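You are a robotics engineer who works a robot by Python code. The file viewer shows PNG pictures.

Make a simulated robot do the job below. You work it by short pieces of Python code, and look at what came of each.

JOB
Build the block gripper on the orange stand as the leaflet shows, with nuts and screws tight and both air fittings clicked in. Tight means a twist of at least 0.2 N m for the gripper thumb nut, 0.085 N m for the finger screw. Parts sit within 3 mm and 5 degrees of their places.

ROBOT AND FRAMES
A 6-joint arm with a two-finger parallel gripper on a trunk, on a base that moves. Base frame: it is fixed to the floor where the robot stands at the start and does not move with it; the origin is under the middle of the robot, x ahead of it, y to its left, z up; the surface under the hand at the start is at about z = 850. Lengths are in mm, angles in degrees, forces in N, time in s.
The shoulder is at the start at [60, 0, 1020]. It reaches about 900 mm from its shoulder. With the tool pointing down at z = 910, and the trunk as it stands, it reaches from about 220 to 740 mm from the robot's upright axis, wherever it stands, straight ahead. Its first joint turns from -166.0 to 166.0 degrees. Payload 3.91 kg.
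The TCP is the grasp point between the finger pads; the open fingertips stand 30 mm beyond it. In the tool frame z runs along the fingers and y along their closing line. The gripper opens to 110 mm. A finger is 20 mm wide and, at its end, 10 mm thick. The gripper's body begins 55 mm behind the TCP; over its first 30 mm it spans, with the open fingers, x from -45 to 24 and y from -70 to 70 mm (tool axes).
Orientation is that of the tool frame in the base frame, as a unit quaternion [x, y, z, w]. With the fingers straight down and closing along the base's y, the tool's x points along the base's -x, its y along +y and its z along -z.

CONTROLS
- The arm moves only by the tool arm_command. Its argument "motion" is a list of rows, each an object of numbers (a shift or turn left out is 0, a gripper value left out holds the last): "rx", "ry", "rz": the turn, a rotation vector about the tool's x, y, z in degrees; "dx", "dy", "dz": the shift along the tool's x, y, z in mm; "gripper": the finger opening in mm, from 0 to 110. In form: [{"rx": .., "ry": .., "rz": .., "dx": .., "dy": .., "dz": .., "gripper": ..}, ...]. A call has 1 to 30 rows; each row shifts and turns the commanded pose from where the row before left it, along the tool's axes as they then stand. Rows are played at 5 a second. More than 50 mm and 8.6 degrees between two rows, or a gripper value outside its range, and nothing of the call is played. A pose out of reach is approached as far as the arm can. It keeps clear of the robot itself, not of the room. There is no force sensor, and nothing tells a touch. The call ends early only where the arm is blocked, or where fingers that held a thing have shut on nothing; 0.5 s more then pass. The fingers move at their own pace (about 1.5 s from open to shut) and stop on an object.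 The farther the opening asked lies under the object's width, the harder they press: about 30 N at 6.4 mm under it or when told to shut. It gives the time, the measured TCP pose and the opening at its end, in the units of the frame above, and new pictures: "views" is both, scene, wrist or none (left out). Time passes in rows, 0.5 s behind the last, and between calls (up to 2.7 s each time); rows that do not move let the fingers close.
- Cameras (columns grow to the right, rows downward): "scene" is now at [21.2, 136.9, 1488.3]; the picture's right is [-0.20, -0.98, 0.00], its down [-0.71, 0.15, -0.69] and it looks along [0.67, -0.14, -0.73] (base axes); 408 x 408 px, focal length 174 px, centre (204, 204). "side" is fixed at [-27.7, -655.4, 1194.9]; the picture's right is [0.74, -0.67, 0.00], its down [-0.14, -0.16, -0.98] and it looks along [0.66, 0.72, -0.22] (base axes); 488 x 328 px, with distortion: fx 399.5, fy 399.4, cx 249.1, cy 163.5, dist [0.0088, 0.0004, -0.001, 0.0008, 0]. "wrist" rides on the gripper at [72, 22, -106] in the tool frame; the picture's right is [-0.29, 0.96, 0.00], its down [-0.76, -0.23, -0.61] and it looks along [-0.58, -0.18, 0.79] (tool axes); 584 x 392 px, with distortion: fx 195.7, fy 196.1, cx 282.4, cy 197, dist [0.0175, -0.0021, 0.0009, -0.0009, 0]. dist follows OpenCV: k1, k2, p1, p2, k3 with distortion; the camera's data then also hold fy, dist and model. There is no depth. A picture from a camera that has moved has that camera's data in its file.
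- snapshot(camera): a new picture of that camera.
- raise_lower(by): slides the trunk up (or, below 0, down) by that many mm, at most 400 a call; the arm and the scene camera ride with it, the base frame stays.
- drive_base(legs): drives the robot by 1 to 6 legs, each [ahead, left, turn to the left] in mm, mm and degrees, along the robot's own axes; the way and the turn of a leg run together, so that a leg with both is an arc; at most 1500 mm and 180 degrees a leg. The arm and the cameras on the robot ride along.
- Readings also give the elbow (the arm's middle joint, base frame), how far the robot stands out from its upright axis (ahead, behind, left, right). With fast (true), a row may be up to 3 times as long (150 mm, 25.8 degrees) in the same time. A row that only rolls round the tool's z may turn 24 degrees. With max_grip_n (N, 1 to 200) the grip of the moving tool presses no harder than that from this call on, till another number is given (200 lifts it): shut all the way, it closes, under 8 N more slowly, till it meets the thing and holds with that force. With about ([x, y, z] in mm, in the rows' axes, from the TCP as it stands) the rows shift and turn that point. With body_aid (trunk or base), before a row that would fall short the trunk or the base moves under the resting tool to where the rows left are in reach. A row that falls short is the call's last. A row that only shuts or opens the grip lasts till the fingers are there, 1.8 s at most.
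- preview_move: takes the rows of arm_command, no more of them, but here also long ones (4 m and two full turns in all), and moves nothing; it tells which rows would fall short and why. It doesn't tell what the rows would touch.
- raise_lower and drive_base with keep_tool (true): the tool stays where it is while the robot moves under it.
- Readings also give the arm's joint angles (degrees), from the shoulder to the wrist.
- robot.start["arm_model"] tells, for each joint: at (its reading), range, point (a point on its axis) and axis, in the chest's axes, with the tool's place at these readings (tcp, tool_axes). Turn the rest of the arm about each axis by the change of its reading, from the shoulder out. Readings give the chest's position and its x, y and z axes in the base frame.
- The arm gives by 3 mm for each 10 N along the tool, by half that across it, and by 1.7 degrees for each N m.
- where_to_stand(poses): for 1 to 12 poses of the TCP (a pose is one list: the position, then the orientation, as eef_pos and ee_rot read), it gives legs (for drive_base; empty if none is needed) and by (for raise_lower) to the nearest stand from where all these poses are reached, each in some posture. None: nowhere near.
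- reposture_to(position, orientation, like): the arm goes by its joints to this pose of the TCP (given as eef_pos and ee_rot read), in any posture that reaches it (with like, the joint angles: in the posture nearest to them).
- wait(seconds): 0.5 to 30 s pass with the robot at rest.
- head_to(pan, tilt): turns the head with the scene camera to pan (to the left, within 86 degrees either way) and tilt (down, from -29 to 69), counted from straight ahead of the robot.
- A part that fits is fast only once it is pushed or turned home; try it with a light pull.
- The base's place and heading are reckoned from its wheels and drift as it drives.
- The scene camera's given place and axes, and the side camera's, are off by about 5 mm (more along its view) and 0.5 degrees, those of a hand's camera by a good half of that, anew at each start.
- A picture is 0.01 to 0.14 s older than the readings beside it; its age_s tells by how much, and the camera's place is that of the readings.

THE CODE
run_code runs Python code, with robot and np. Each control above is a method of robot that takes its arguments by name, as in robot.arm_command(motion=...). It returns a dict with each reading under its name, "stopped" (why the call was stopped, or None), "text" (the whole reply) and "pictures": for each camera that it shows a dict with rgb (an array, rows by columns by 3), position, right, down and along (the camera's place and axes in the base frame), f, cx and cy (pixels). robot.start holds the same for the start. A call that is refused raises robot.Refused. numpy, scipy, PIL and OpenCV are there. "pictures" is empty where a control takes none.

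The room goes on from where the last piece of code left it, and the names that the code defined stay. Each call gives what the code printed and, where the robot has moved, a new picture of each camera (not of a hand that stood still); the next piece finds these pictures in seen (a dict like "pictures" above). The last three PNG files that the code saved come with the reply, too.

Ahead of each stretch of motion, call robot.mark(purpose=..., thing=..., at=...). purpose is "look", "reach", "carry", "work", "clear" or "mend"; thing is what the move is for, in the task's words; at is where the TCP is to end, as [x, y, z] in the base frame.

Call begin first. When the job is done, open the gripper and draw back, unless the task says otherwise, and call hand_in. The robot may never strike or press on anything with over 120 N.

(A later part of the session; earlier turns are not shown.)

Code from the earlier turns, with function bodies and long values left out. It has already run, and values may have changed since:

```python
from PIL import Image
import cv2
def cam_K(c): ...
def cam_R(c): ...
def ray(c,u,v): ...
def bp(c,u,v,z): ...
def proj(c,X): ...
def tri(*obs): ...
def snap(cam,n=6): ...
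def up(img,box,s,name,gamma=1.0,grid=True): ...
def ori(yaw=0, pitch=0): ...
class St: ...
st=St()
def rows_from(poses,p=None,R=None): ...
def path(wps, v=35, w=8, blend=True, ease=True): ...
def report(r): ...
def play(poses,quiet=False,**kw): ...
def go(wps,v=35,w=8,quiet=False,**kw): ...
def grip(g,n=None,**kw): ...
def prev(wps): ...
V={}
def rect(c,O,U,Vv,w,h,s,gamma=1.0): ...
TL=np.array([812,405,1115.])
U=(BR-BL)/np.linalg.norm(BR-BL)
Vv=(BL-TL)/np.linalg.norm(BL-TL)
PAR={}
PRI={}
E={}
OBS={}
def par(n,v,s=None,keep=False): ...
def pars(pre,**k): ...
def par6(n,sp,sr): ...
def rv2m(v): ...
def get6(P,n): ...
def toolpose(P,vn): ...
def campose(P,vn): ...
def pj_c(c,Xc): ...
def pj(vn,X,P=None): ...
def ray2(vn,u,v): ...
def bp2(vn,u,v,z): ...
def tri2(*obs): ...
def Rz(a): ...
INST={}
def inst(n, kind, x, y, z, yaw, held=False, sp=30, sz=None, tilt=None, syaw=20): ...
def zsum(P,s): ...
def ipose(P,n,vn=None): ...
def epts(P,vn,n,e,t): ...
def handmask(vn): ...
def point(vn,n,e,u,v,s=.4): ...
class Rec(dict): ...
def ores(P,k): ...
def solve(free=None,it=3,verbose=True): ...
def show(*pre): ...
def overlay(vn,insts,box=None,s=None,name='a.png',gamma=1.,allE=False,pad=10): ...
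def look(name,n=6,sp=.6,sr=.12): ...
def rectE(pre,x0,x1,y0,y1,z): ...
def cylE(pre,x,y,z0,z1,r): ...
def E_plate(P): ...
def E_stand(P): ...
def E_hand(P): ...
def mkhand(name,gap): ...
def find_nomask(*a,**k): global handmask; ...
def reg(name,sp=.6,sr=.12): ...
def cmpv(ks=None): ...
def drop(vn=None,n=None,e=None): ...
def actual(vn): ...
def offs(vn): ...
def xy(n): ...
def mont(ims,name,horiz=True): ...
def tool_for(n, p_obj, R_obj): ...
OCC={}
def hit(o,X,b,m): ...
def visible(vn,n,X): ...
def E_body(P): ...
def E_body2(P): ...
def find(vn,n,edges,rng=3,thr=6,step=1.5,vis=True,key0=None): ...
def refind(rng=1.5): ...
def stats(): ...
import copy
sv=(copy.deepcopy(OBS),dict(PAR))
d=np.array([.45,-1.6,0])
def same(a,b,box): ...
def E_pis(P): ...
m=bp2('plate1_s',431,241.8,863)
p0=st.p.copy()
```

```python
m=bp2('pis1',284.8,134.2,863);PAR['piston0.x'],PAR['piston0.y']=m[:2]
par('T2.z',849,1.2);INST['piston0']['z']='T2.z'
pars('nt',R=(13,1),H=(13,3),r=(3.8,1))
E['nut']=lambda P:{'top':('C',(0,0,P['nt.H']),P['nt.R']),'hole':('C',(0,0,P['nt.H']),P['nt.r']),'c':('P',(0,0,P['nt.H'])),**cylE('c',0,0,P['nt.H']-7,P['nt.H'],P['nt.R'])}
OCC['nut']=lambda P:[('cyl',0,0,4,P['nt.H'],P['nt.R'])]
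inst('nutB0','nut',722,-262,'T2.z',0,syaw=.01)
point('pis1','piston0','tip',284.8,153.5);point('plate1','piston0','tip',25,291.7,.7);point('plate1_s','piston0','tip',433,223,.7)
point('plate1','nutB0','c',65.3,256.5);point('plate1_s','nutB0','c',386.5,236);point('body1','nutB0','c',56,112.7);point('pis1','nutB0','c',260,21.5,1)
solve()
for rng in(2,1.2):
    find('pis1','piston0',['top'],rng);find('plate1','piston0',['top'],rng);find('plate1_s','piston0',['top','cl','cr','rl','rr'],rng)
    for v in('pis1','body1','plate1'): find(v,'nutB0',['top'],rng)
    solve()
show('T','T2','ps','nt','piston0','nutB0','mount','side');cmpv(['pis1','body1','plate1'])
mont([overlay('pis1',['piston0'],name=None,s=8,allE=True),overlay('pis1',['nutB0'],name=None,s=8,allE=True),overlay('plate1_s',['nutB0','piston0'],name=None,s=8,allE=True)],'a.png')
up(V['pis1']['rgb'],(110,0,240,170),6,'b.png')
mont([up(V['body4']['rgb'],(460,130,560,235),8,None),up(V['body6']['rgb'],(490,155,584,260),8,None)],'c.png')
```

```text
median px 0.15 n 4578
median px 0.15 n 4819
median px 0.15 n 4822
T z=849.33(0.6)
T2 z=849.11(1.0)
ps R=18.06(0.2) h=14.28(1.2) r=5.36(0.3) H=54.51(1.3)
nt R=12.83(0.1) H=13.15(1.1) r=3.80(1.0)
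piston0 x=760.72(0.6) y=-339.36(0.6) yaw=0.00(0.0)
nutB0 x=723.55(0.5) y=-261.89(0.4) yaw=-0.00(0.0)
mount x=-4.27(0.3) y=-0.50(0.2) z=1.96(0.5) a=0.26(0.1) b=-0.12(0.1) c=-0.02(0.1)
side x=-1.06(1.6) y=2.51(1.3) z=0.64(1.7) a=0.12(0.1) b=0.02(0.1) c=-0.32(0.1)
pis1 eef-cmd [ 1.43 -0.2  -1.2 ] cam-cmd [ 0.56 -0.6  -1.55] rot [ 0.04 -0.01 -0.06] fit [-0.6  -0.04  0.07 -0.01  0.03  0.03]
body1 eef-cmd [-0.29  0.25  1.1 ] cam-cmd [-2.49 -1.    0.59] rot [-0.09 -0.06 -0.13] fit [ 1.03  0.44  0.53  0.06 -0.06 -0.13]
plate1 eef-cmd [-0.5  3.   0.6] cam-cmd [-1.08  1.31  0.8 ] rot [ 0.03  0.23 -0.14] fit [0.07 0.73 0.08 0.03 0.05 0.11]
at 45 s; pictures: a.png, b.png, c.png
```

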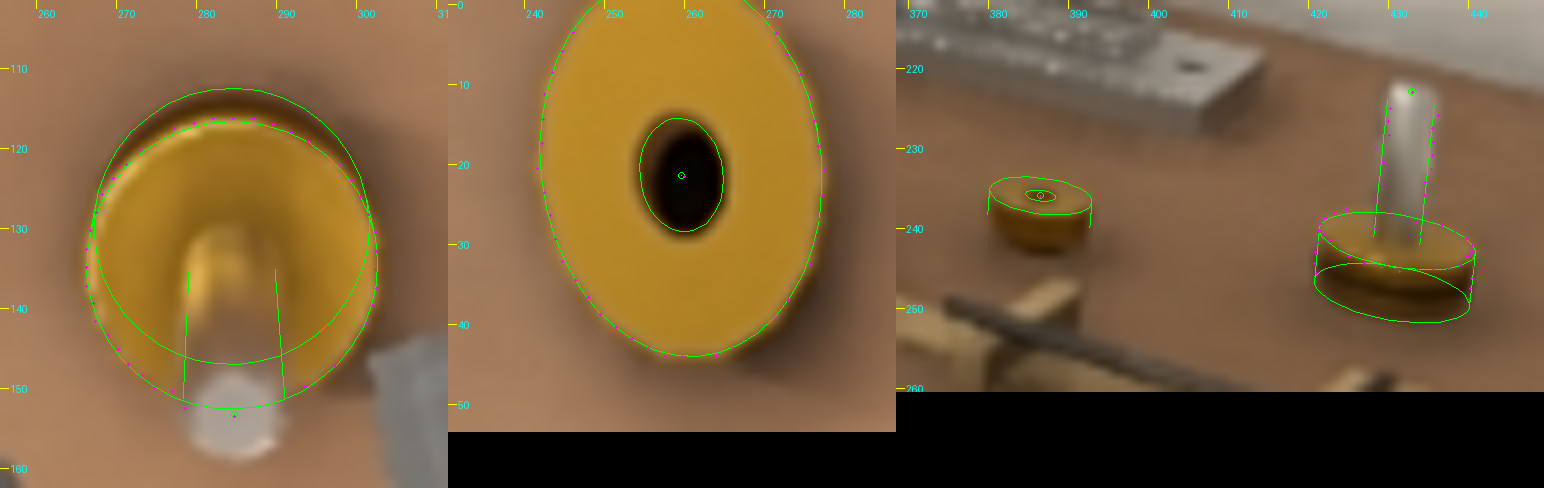

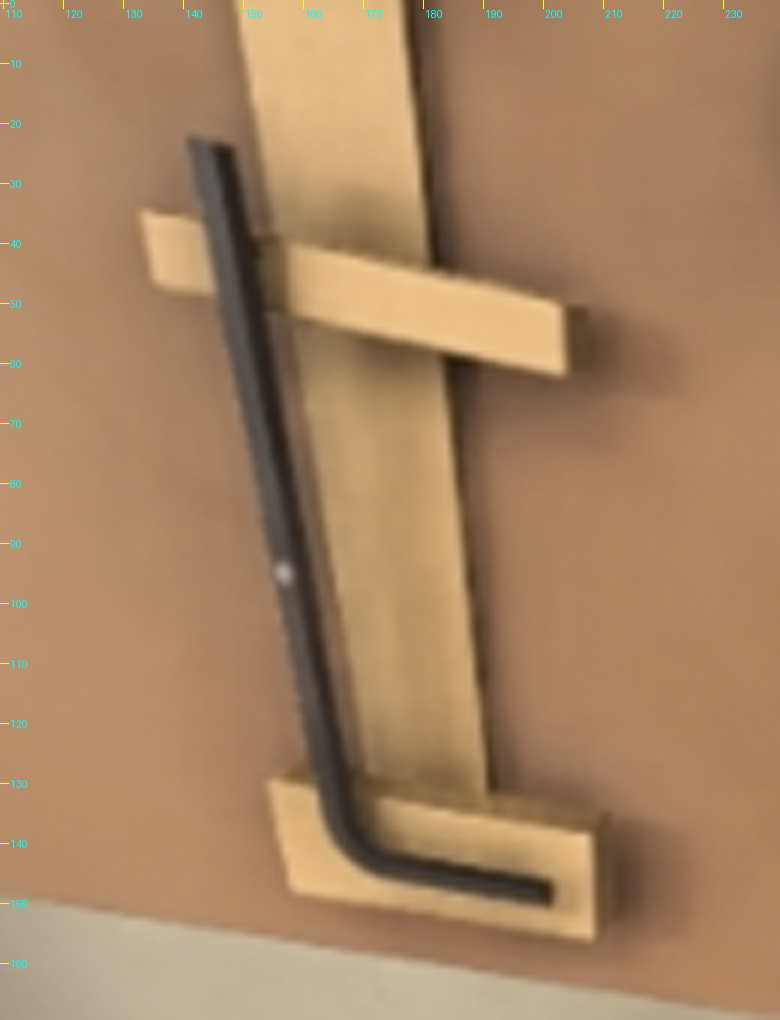

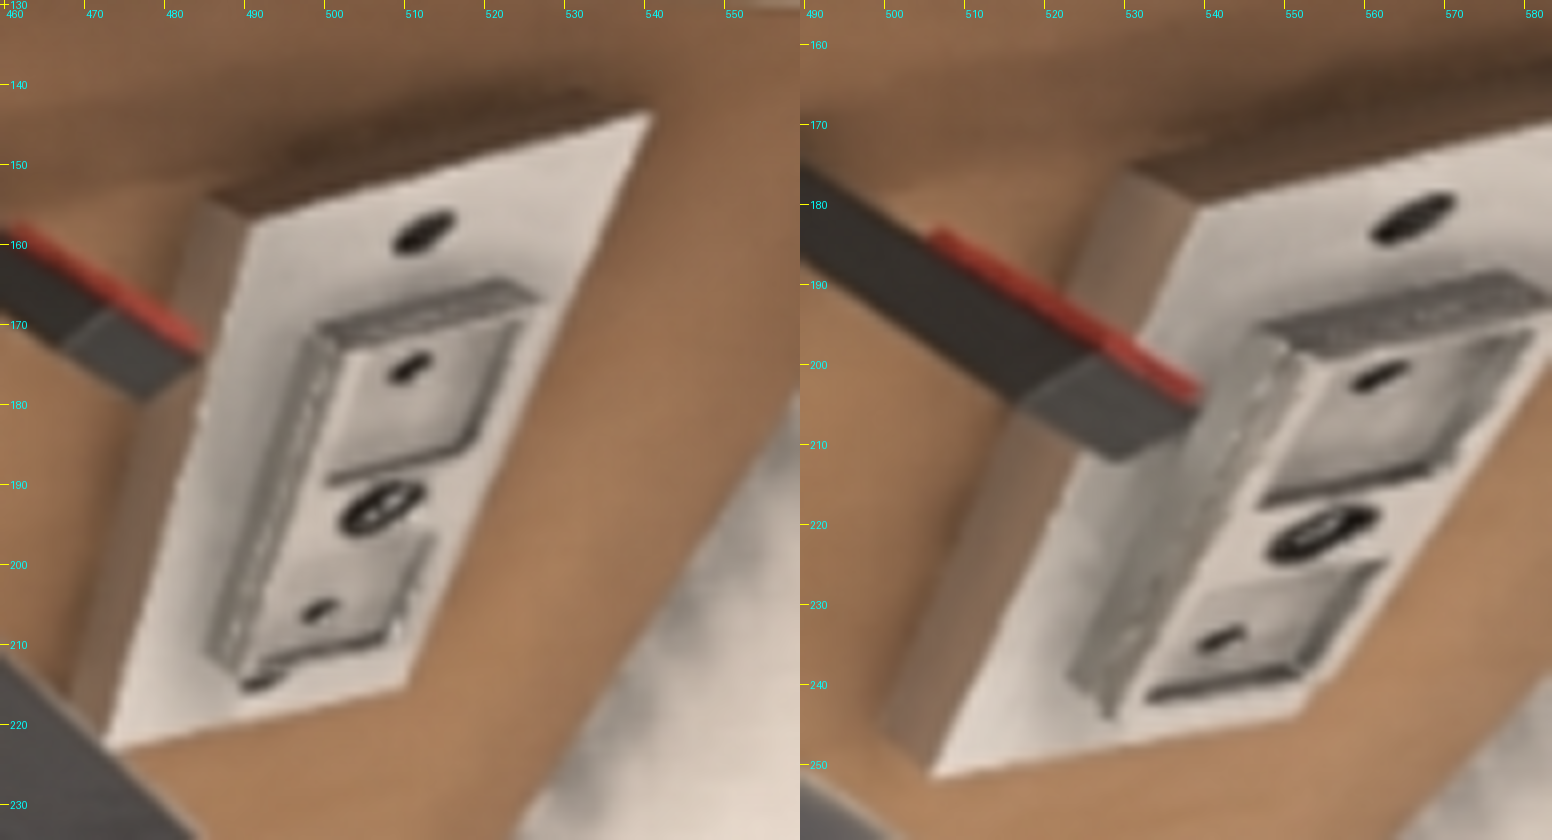

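```python
o=offs('pis1');tg=np.r_[xy('piston0'),918.3]
go([(tg-o+[0,0,20],st.R,26),(tg-o,st.R,26)],v=18)
grip(0)
look('pis2')
inst('pisH','piston',0,0,-69.2,0,held=True,sp=3,sz=1,tilt=.5,syaw=.01)
for rng in(3,1.2):
    find('pis2','pisH',['top'],rng);find('pis2','nutB0',['top'],rng);solve(['pisH','v_pis2'])
show('pisH')
inst('body','body',537.3,10,900.8,PAR['plate.yaw'],sp=1,sz=1.5,syaw=1)
find('pis1_s','body',['txm','typ','tym','txp','bore','vmm','vpp'],1.5);solve(['body.']);show('body')
zt=PAR['body.z']+PAR['bd.H']
tp,tR=tool_for('pisH',np.r_[xy('body'),zt+7],Rz(-60));tR=ori(-60)
robot.mark(purpose='carry',thing='piston into the bore',at=[537,10,969])
p0=st.p.copy()
go([(p0+[-3,5,40],st.R),(p0+[-90,130,110],st.R),(tp+[20,-25,28],tR),(tp+[0,0,20],tR),(tp,tR)],v=28)
look('pis3');V['pis3']['occ']=['pisH','body','plate','stand']
for rng in(3,1.2):
    find('pis3','pisH',['top'],rng);find('pis3','body',['txp','txm','typ','tym','bore','lxp','lyp','lxm','pp','pm'],rng);solve(['pisH','v_pis3','body.'])
show('pisH','body');cmpv(['pis3'])
mont([overlay('pis3',['pisH','body','plate'],name=None,s=5,allE=True),overlay('pis3_s',['pisH','body'],name=None,s=9,allE=True)],'a.png')
mont([overlay(k,['pisH'],name=None,s=10,allE=True) for k in('pis2','pis3')],'b.png')
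```

```text
t 45.5 pos [761.4, -339.8, 919.7] err [ 0.64 -1.07 -0.07] rot err [-0.04  0.16 -0.  ] gap 25.8 J [26.9, 59.6, 0.0, 43.2, 0.0, 77.4, 33.3]  
t 46.3 pos [761.4, -339.9, 919.9] err [ 0.64 -1.17  0.13] rot err [-0.04  0.16 -0.  ] gap 11.1 J [26.9, 59.6, 0.0, 43.1, 0.0, 77.5, 33.3]  
median px 0.17 n 60
median px 0.13 n 60
pisH x=-1.22(0.4) y=-0.03(0.3) yaw=-0.00(0.0) z=-69.44(1.0) ta=-0.00(0.5) tb=-0.02(0.5)
median px 0.13 n 102
body x=537.25(0.7) y=10.34(0.8) yaw=91.81(0.5) z=901.09(0.4)
t 51.1 pos [540.4, 9.1, 1013.9] err [ 2.5  -0.18  1.2 ] rot err [-0.04  0.16 -0.  ] gap 11.1 J [-11.5, 11.7, 0.0, 102.1, 0.1, 66.3, 71.6]  
median px 0.28 n 386
median px 0.17 n 381
pisH x=-1.16(0.3) y=-0.02(0.2) yaw=-0.00(0.0) z=-69.57(0.9) ta=0.00(0.5) tb=-0.02(0.5)
body x=536.54(0.4) y=9.30(0.4) yaw=92.25(0.2) z=901.48(0.3)
pis3 eef-cmd [ 2.5  -0.18  1.2 ] cam-cmd [ 0.84 -1.84  1.08] rot [ 0.06  0.13 -0.07] fit [ 0.07  0.59 -0.15  0.03 -0.01 -0.03]
at 51 s; pictures: scene, wrist, side, a.png, b.png
```

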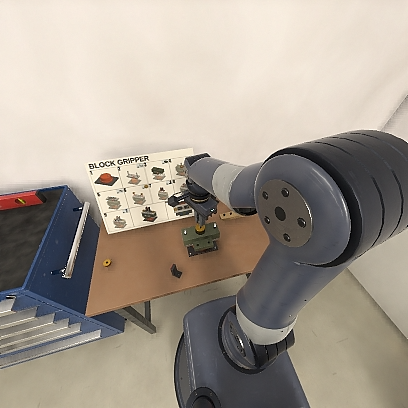

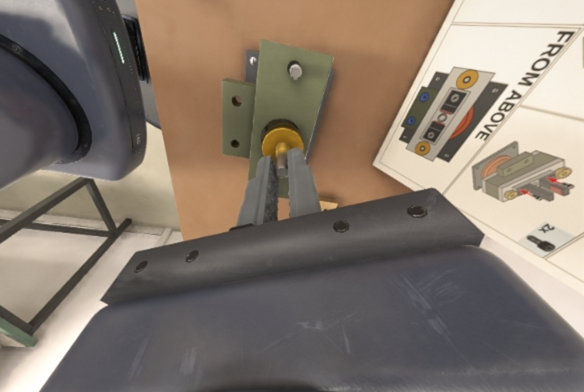

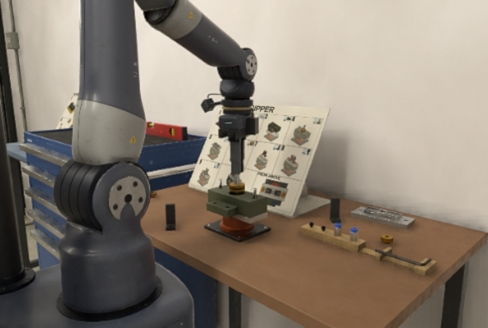

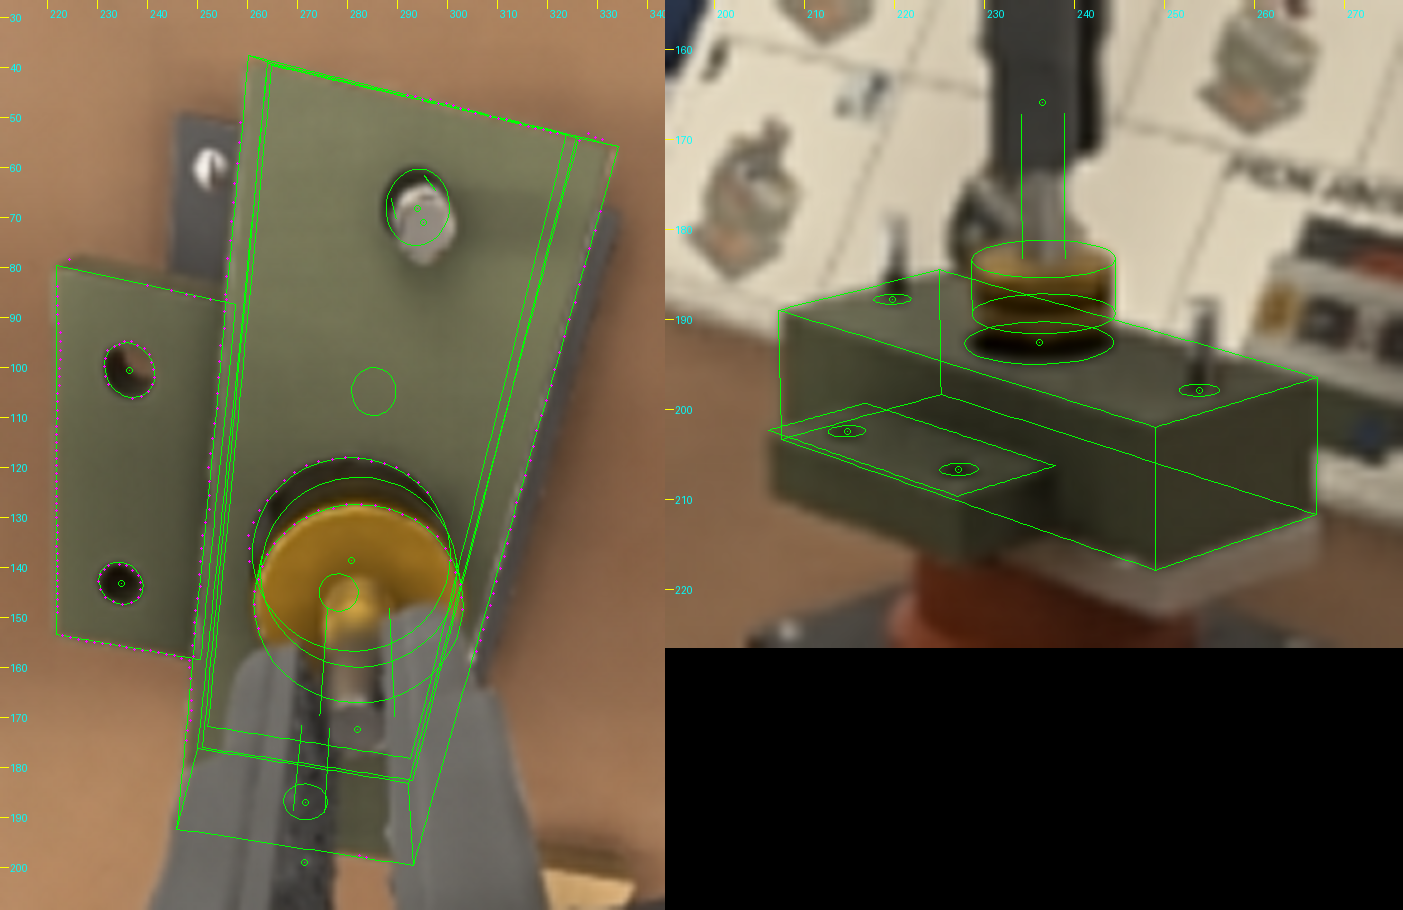

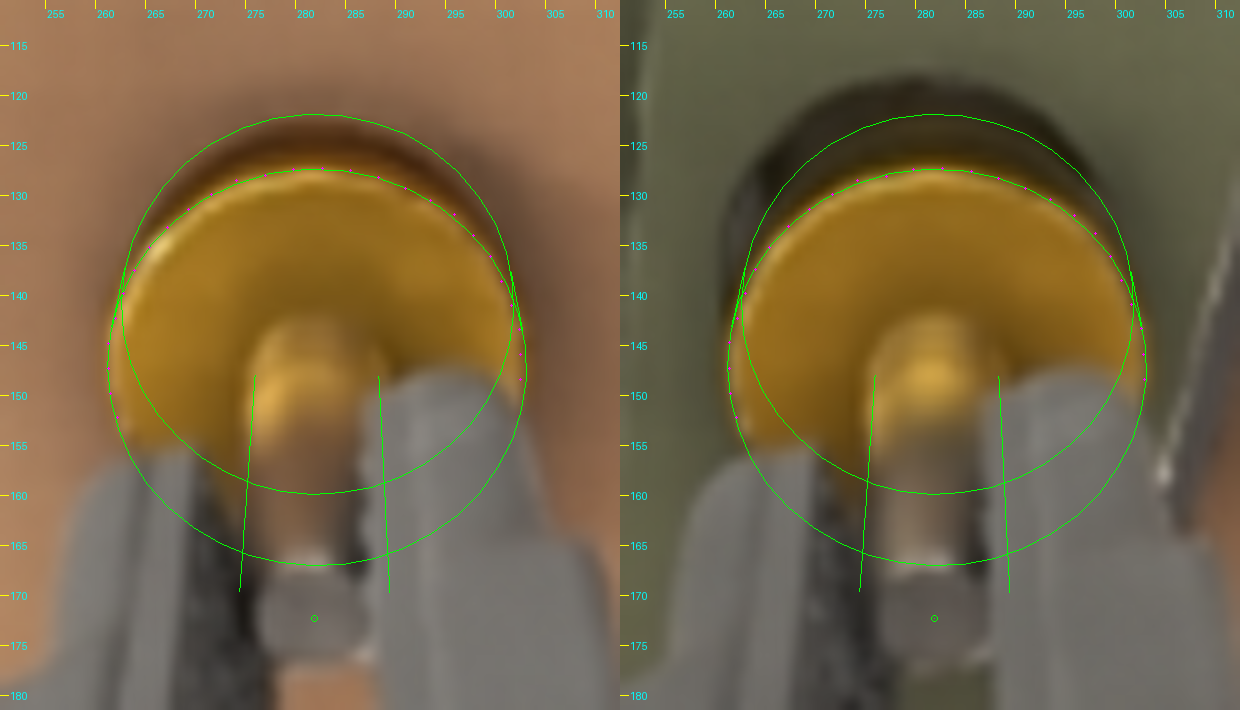

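```python
point('pis3','pisH','tip',281.8,172.3);drop('pis3','body','typ');find('pis3','stand',['typ','txp'],2)
solve();show('pisH','body','plate')
p,R=ipose(PAR,'pisH','pis3');d=np.r_[xy('body'),PAR['body.z']+PAR['bd.H']]-p;print(d)
p0=st.p.copy()
go([(p0+[d[0],d[1],-3],st.R),(p0+d+[0,0,-6],st.R)],v=5)
look('pis4');cmpv(['pis4']);print(same('pis3','pis4',(268,130,295,146)))
Image.fromarray(rect(V['pis3'],TL+Vv*100+U*280,U,Vv,150,200,5,0.8)).save('b.png')
mont([overlay('pis4',['pisH','body'],name=None,s=4,allE=True),overlay('pis4_s',['pisH','body'],name=None,s=9,allE=True)],'a.png')
```

```text
median px 0.15 n 5208
pisH x=-1.23(0.5) y=-0.04(0.3) yaw=-0.00(0.0) z=-69.44(0.9) ta=0.06(0.4) tb=-0.02(0.4)
body x=536.17(0.3) y=9.02(0.3) yaw=92.21(0.2) z=901.59(0.6)
plate x=536.99(0.6) y=9.29(0.6) yaw=92.81(0.6)
[-1.52  0.14 -7.52]
t 52.2 pos [536.7, 8.9, 999.9] err [ 0.31 -0.52  0.72] rot err [-0.11 -0.2   0.1 ] gap 11.1 J [-12.0, 12.5, 0.0, 103.8, -0.2, 63.6, 72.2]  
pis4 eef-cmd [ 0.31 -0.52  0.72] cam-cmd [ 0.93 -0.67  1.73] rot [-0.16 -0.04 -0.02] fit [0. 0. 0. 0. 0. 0.]
(array([-0.27,  0.61], dtype=float32), 0.68)
at 52 s; pictures: scene, wrist, side, b.png, a.png
```

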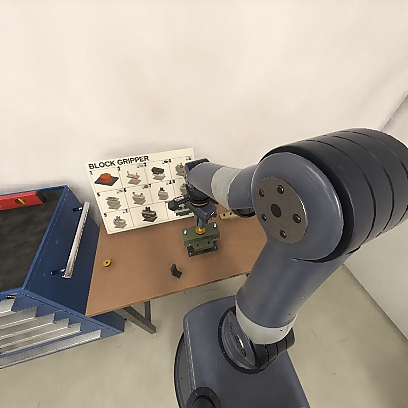

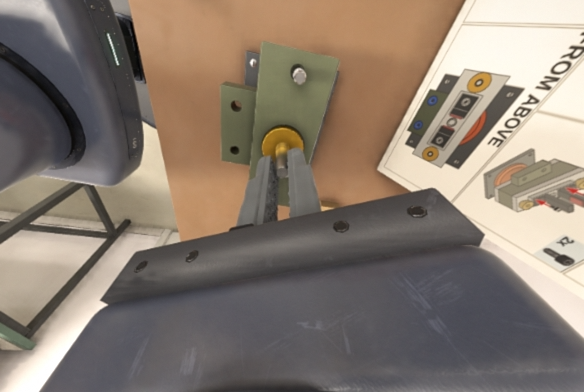

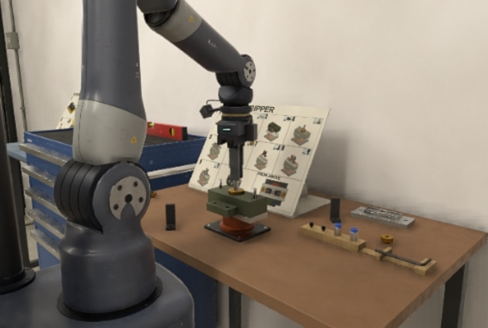

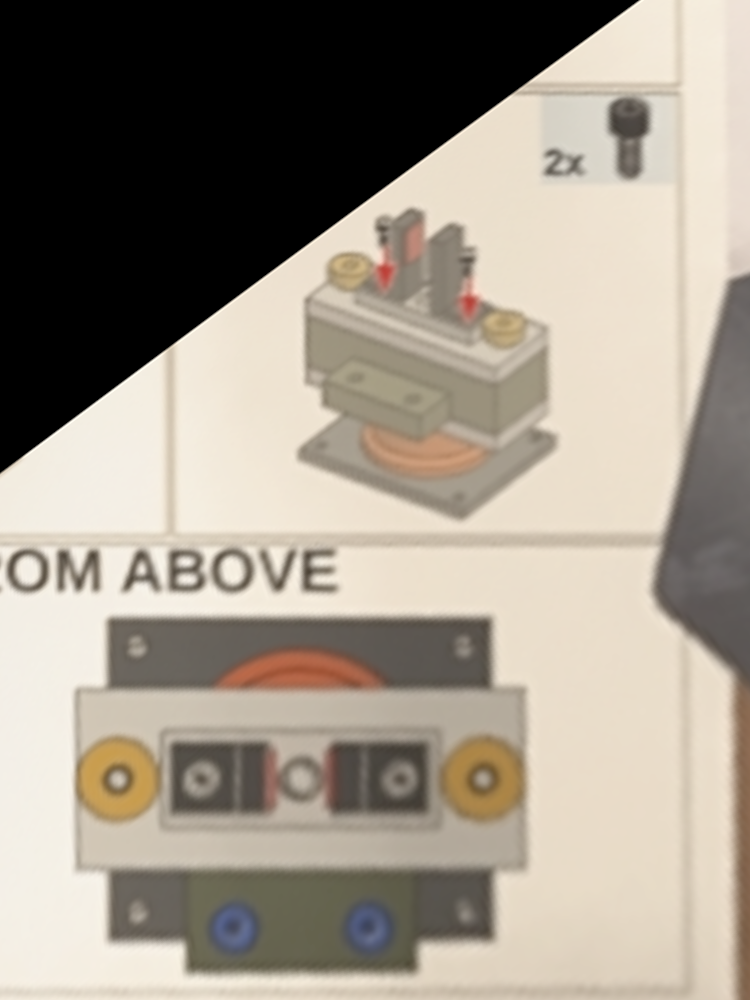

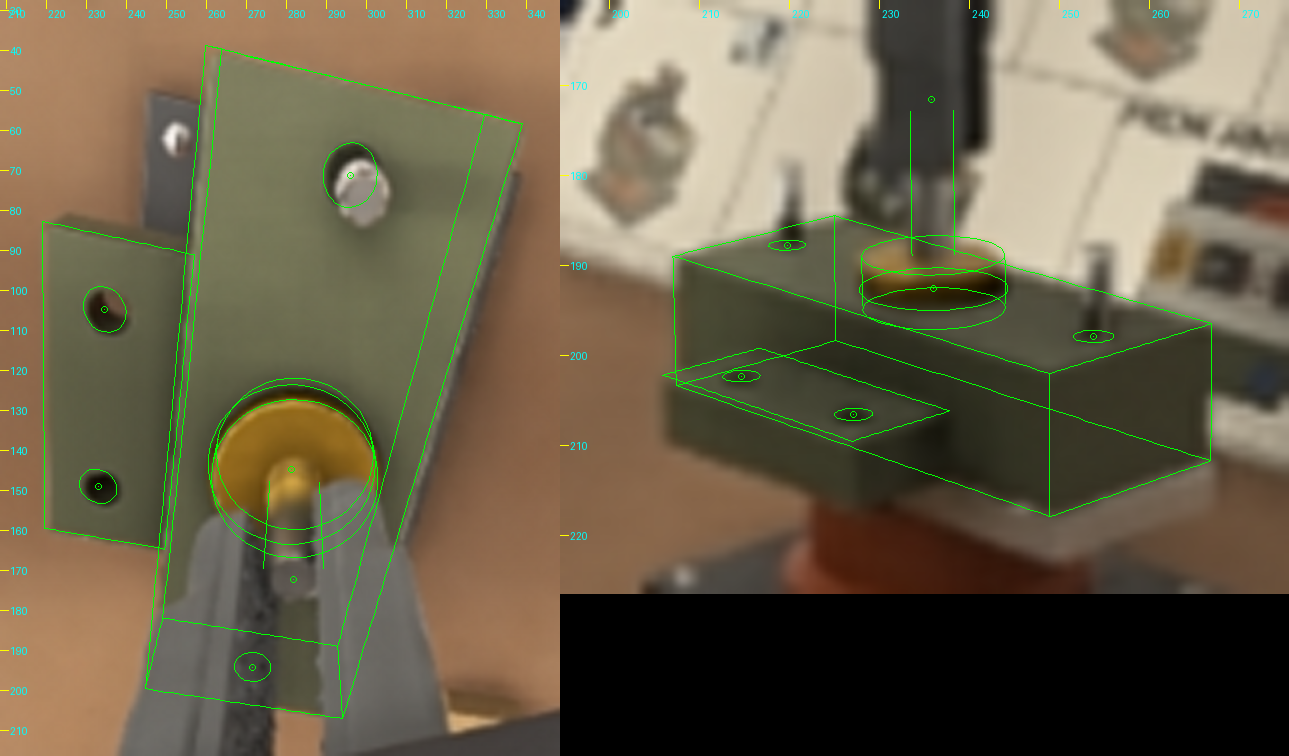

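```python
pars('cv',H=(10,2),bx=(43,2),by=(15,2),bh=(17,3),pz=(13,3),p0=(9.5,2),p1=(40.5,2),pw=(11.5,1),sx=(31,2),sr=(3,1),cr=(7,1),hr=(4.6,1))
def E_cov(P):
    L,W,H=P['pl.L'],P['pl.W'],P['cv.H'];bh=P['cv.bh'];d={**rectE('t',-L,L,-W,W,H),**rectE('b',-L,L,-W,W,0),**rectE('u',-P['cv.bx'],P['cv.bx'],-P['cv.by'],P['cv.by'],bh)}
    d['c']=('C',(0,0,bh),P['cv.cr']);d['cc']=('P',(0,0,bh))
    d.update(rectE('kp',P['cv.p0'],P['cv.p1'],-P['cv.pw'],P['cv.pw'],bh));d.update(rectE('km',-P['cv.p1'],-P['cv.p0'],-P['cv.pw'],P['cv.pw'],bh))
    for s,n in((1,'p'),(-1,'m')):
        d['h'+n]=('C',(s*P['pl.stud'],0,H),P['cv.hr']);d['h'+n+'c']=('P',(s*P['pl.stud'],0,H));d['s'+n]=('C',(s*P['cv.sx'],0,P['cv.pz']),P['cv.sr']);d['s'+n+'c']=('P',(s*P['cv.sx'],0,P['cv.pz']))
    return d
E['cover']=E_cov
OCC['cover']=lambda P:[((-P['pl.L'],-P['pl.W'],0),(P['pl.L'],P['pl.W'],P['cv.H'])),((-P['cv.bx'],-P['cv.by'],0),(P['cv.bx'],P['cv.by'],P['cv.bh']))]
a=bp2('body4',512.5,158.5,859);b=bp2('pis1',433.5,33.5,859);print(a,b);m=(a+b)/2
inst('cov0','cover',m[0],m[1],'T2.z',np.degrees(np.arctan2(*(b-a)[[1,0]])))
point('body4','cov0','hmc',512.5,158.5);point('body6','cov0','hmc',566,181.8);point('pis1','cov0','hpc',433.5,33.5,1);point('plate1_s','cov0','hpc',405.5,219.9);point('body1','cov0','hmc',61,216.3)
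solve(['cov0'])
for rng in(2.5,1.2):
    for v in('body4','pis1'): find(v,'cov0',['txp','txm','typ','tym'],rng)
    solve(['cov0','cv.H'])
show('cov0','cv')
go([(st.p+[0,0,-31],st.R)],v=8)
look('pis5');cmpv(['pis5'])
robot.mark(purpose='clear',thing='piston',at=[537,9,1005])
p0=st.p.copy();play([(p0+[0,0,1],st.R,24)])
yw=PAR['cov0.yaw'];m=xy('cov0')
prev([(np.r_[m,930],ori(yw)),(np.r_[m,878],ori(yw))])
robot.mark(purpose='reach',thing='cover',at=[float(m[0]),float(m[1]),880])
go([(p0+[0,0,35],st.R,30),(p0+[70,-80,45],ori(-66),50),(np.r_[m,960]+[-25,0,0],ori(yw),72),(np.r_[m,915],ori(yw),72)],v=40)
look('cov1');cmpv(['cov1'])
mont([overlay('cov1',['cov0'],name=None,s=5,allE=True),overlay('cov1_s',['body'],name=None,s=9,allE=True)],'a.png')
```

```text
[ 840.23 -126.57  859.  ] [ 853.51 -239.06  859.  ]
median px 0.15 n 10
median px 0.15 n 172
median px 0.19 n 171
cov0 x=846.33(0.2) y=-182.68(0.1) yaw=-83.31(0.1)
cv H=10.56(0.3) bx=43.00(-1.0) by=15.00(-1.0) bh=17.00(-1.0) pz=13.00(-1.0) p0=9.50(-1.0) p1=40.50(-1.0) pw=11.50(-1.0) sx=31.00(-1.0) sr=3.00(-1.0) cr=7.00(-1.0) hr=4.60(-1.0)
t 53.4 pos [538.8, 11.0, 973.7] err [2.41 1.58 5.52] rot err [-0.3   0.17 -0.  ] gap 11.1 J [-12.1, 15.6, 0.0, 105.8, -0.2, 58.8, 72.3]  
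pis5 eef-cmd [2.41 1.58 5.52] cam-cmd [ 0.86 -0.24  5.72] rot [-0.19  0.15 -0.04] fit [0. 0. 0. 0. 0. 0.]
t 54.1 pos [538.5, 10.9, 968.0] err [ 2.11  1.48 -1.18] rot err [-0.34  0.33 -0.  ] gap 24.3 J [-12.1, 16.0, 0.0, 106.1, -0.2, 58.2, 72.3]  
every row is in reach
t 57.7 pos [848.8, -180.5, 914.2] err [ 2.47  2.18 -0.8 ] rot err [0.   0.   0.12] gap 71.7 J [10.8, 66.5, 0.0, 30.9, 0.0, 82.5, 72.6]  
cov1 eef-cmd [ 2.47  2.18 -0.8 ] cam-cmd [ 1.8  -0.59 -0.49] rot [-0.08 -0.01  0.02] fit [0. 0. 0. 0. 0. 0.]
at 58 s; pictures: scene, wrist, side, a.png
```

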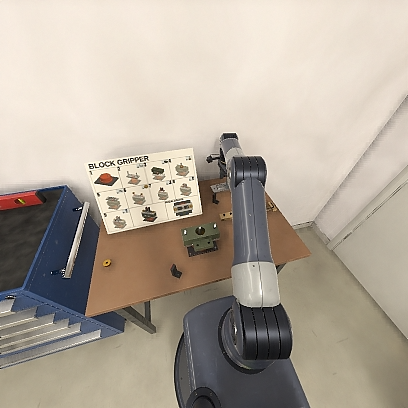

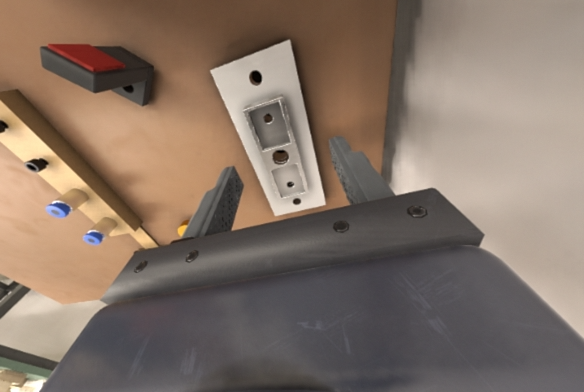

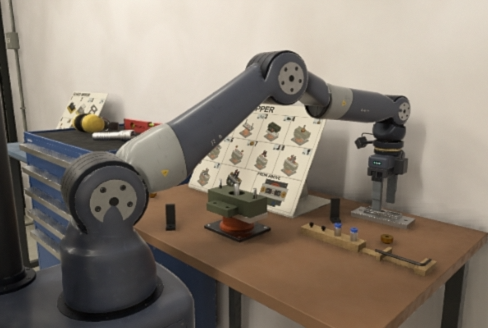

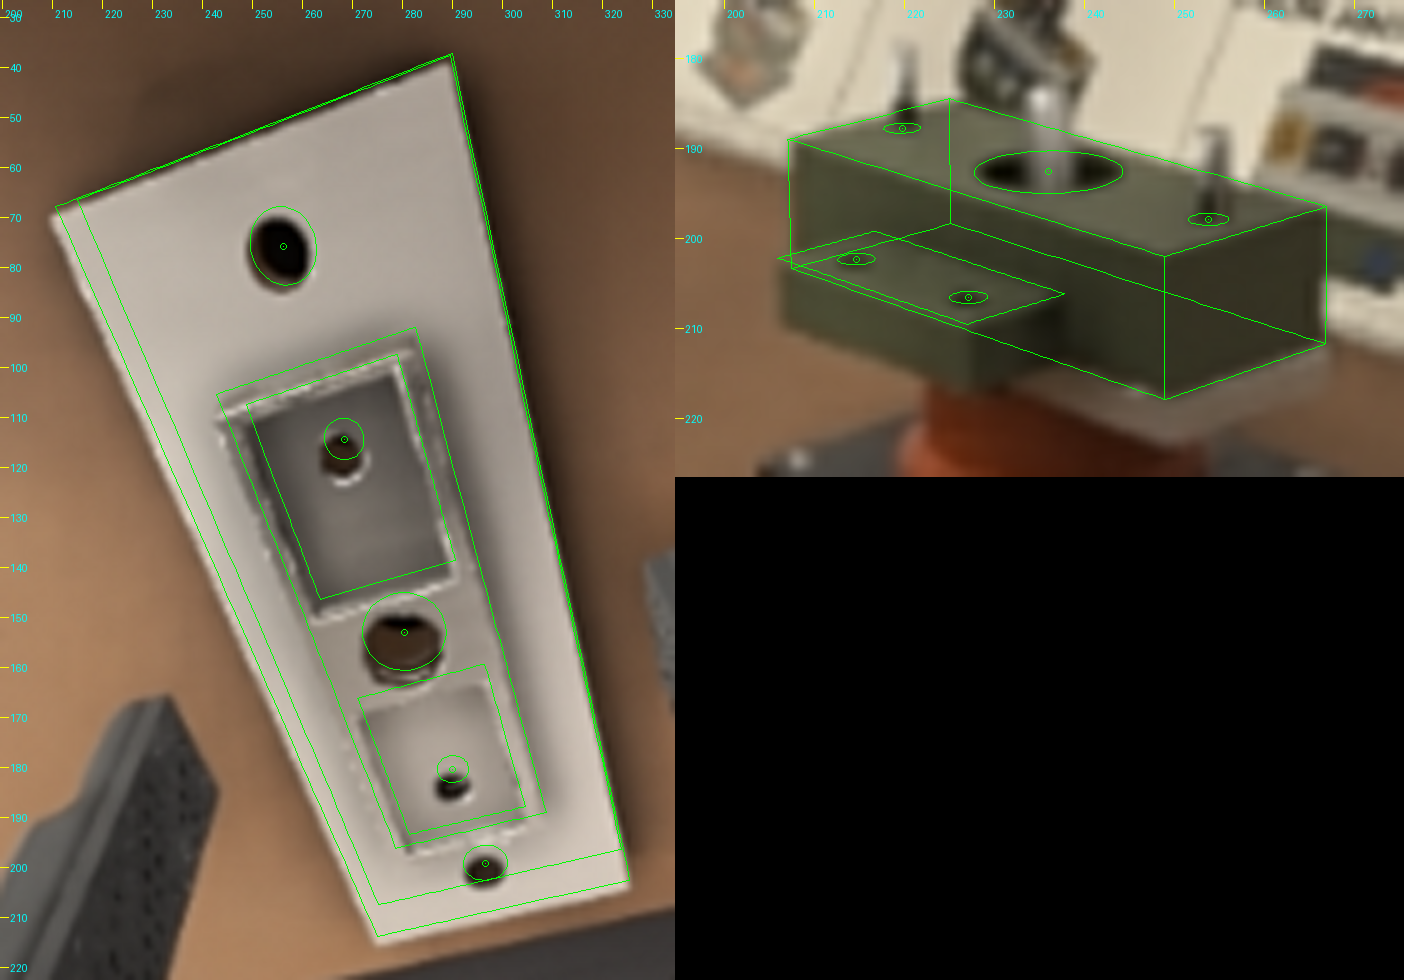

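```python
pars('bd',b2=(18.5,3))
def E_body3(P):
    d=E_body2(P);d['bore0']=('C',(0,0,-1),P['bd.b2']);return d
E['body']=E_body3
inst('piston','piston',*xy('body'),900.3,0,sp=.5,sz=5,syaw=.01)
a=overlay('cov1_s',['piston'],box=(215,172,260,205),name=None,s=14,allE=True)
b=overlay('body4',['bodyH'],box=(245,135,320,205),name=None,s=8,allE=True,gamma=.6)
mont([a,b],'a.png')
mont([overlay('pis5',['pisH','body'],box=(245,115,320,195),name=None,s=9,allE=True,gamma=.7),up(V['pis5']['rgb'],(245,115,320,195),9,None,.7)],'b.png')
point('cov1_s','piston','tip',236,183.6);solve(['piston.']);show('piston')
Image.fromarray(np.hstack([rect(V['leaf1'],TL+Vv*130+U*20,U,Vv,80,80,10,0.8),rect(V['leaf1'],TL+Vv*215+U*150,U,Vv,80,80,10,0.8)])).save('c.png')
```

```text
median px 0.05 n 2
piston x=536.20(0.5) y=9.01(0.5) yaw=0.00(0.0) z=903.51(0.9)
at 58 s; pictures: a.png, b.png, c.png
```

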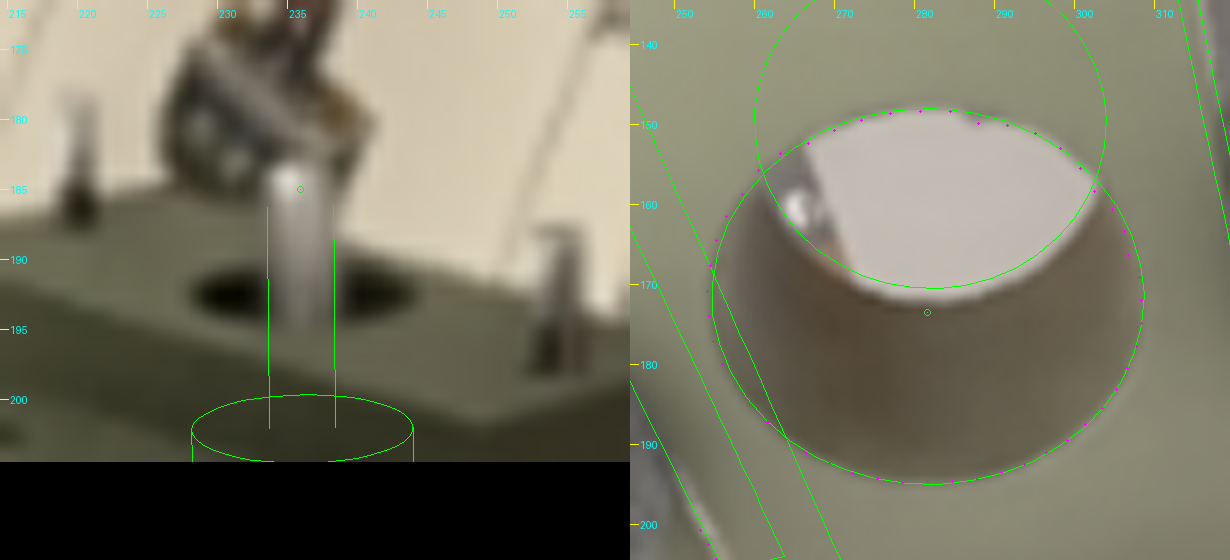

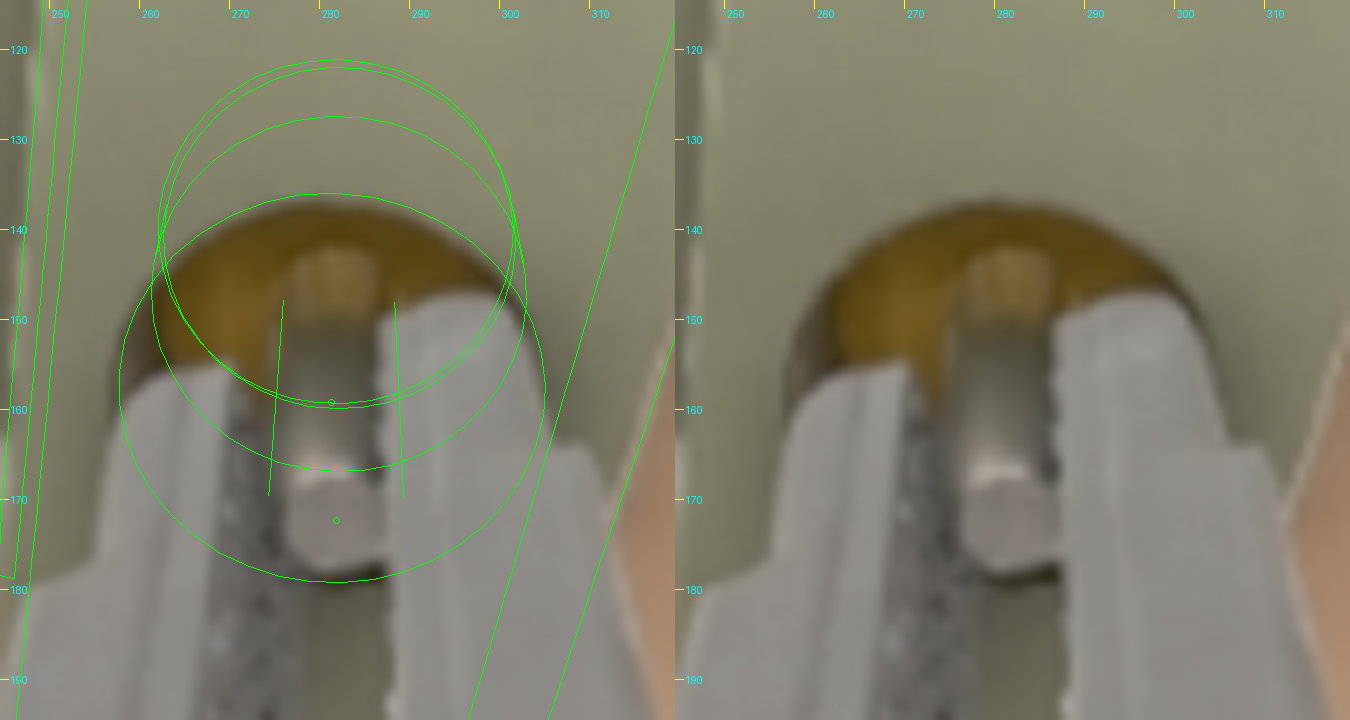

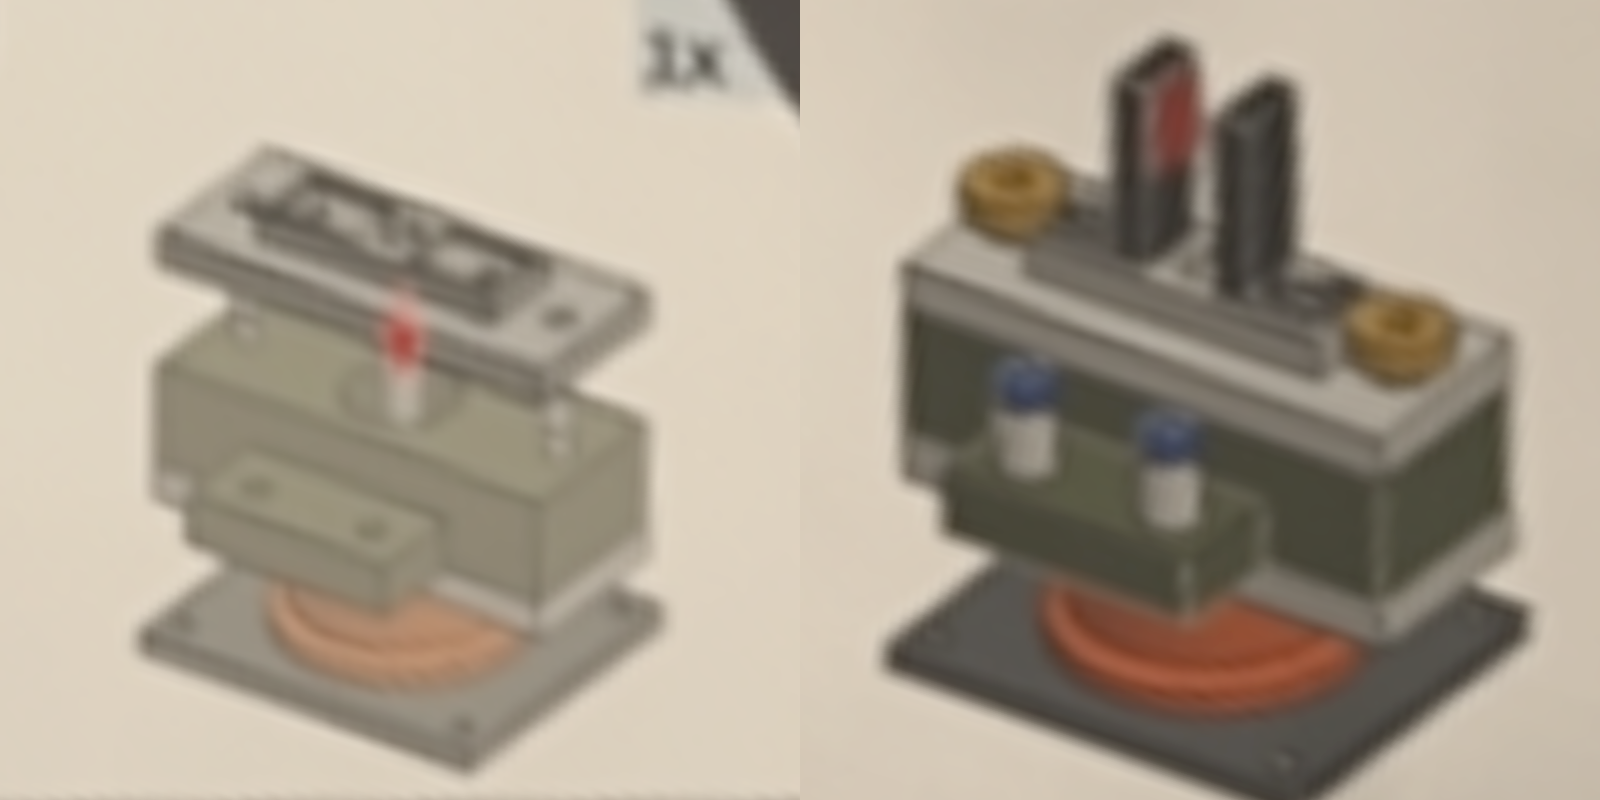

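```python
def E_pis2(P):
    d=E_pis(P);d['tipc']=('C',(0,0,P['ps.H']),P['ps.rt']);return d
par('ps.rt',5,.7);E['piston']=E_pis2
PRI['T2.z']=(849,3)
drop(n='piston0',e='rl');drop(n='piston0',e='rr');par('ps.r',6,.2)
for k in('leaf1','leaf2'):
    V[k]['cp']=V[k]['tp'];V[k]['cR']=V[k]['tR'].as_matrix();reg(k,1 if k=='leaf2' else 3,.15)
for rng in(3.5,2,1.2):
    find('cov1','cov0',['txp','txm','typ','tym','hp','hm'],rng);solve(['v_cov1'])
for v in('plate1','plate1_s'): find(v,'piston0',['bot'],1.5)
for v in('body4','body6','pis1','body1','plate1_s'): find(v,'cov0',['bxm','bym','bxp','txp','txm','typ','tym'],1.5)
V['pis5']['occ']=['body'];V['pis4']['occ']=['body','pisH']
for rng in(2.5,1.2):
  for v in('pis4','pis5'):
    find(v,'body',['txp','tym','lxp','lyp','lxm','pp','pm'],rng);solve(['v_'+v])
solve();show('T','T2','ps','cv','pl','bd','body','piston','pisH','cov0','side');cmpv(['pis1','pis2','pis3','pis4','pis5','cov1'])
print(actual('pis2')[0],actual('pis5')[0],actual('body2')[0],actual('body6')[0])
mont([overlay('plate1',['piston0'],name=None,s=12,allE=True,pad=5),overlay('plate1_s',['piston0'],name=None,s=16,allE=True,pad=5),overlay('cov1_s',['piston'],box=(222,175,250,200),name=None,s=16,allE=True)],'a.png')
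mont([overlay('body4',['cov0'],name=None,s=8),overlay('plate1_s',['cov0'],name=None,s=9)],'b.png')
```

```text
median px 0.16 n 218
median px 0.14 n 221
median px 0.1 n 220
median px 0.2 n 199
median px 0.2 n 210
median px 0.19 n 197
median px 0.2 n 210
median px 0.16 n 6445
T z=849.33(0.5)
T2 z=849.72(0.6)
ps R=17.93(0.1) h=14.41(0.4) r=6.00(0.2) H=54.70(0.6) rt=5.00(0.7)
cv H=11.01(0.2) bx=43.00(2.0) by=15.00(2.0) bh=17.00(3.0) pz=13.00(3.0) p0=9.50(2.0) p1=40.50(2.0) pw=11.50(1.0) sx=31.00(2.0) sr=3.00(1.0) cr=7.00(1.0) hr=4.46(0.1)
pl L=69.80(0.1) W=27.86(0.1) H=10.93(0.4) pin=21.95(0.2) hr=4.55(0.2) stud=56.77(0.1) sh=69.39(0.6) sr=3.50(1.0)
bd H=35.13(0.2) bore=18.79(0.1) hr=4.89(0.1) lx=35.42(0.1) ly=59.29(0.2) lh=17.57(0.4) px=20.97(0.1) py=46.07(0.1) pr=4.63(0.1) b2=18.50(3.0)
body x=536.38(0.2) y=8.93(0.2) yaw=92.38(0.1) z=901.78(0.5)
piston x=536.19(0.5) y=9.02(0.5) yaw=0.00(0.0) z=903.13(1.2)
pisH x=-1.48(0.4) y=0.03(0.2) yaw=0.00(0.0) z=-69.40(0.9) ta=0.06(0.4) tb=-0.02(0.4)
cov0 x=845.66(0.4) y=-182.90(0.4) yaw=-83.36(0.1)
side x=-1.38(1.2) y=1.63(1.1) z=-1.25(1.2) a=0.13(0.1) b=-0.17(0.1) c=-0.26(0.1)
pis1 eef-cmd [ 1.43 -0.2  -1.2 ] cam-cmd [ 0.56 -0.6  -1.55] rot [ 0.04 -0.01 -0.06] fit [-0.42 -0.41 -0.18 -0.07  0.03  0.  ]
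pis2 eef-cmd [ 0.64 -1.17  0.13] cam-cmd [ 0.35 -2.24  0.53] rot [ 0.11  0.2  -0.07] fit [-0.56  0.17  0.05  0.01  0.02  0.03]
pis3 eef-cmd [ 2.5  -0.18  1.2 ] cam-cmd [ 0.84 -1.84  1.08] rot [ 0.06  0.13 -0.07] fit [-0.09  0.24  0.23 -0.    0.04  0.05]
pis4 eef-cmd [ 0.31 -0.52  0.72] cam-cmd [ 0.93 -0.67  1.73] rot [-0.16 -0.04 -0.02] fit [-1.05  0.13 -0.26 -0.    0.05 -0.02]
pis5 eef-cmd [2.41 1.58 5.52] cam-cmd [ 0.86 -0.24  5.72] rot [-0.19  0.15 -0.04] fit [ 0.26  0.1  -0.41 -0.   -0.02 -0.03]
cov1 eef-cmd [ 2.47  2.18 -0.8 ] cam-cmd [ 1.8  -0.59 -0.49] rot [-0.08 -0.01  0.02] fit [-0.13  0.67 -0.86  0.04  0.   -0.06]
[ 760.55 -340.8   920.35] [537.51   9.28 973.49] [ 502.9  -212.41  897.6 ] [537.54   8.73 950.76]
at 58 s; pictures: a.png, b.png
```

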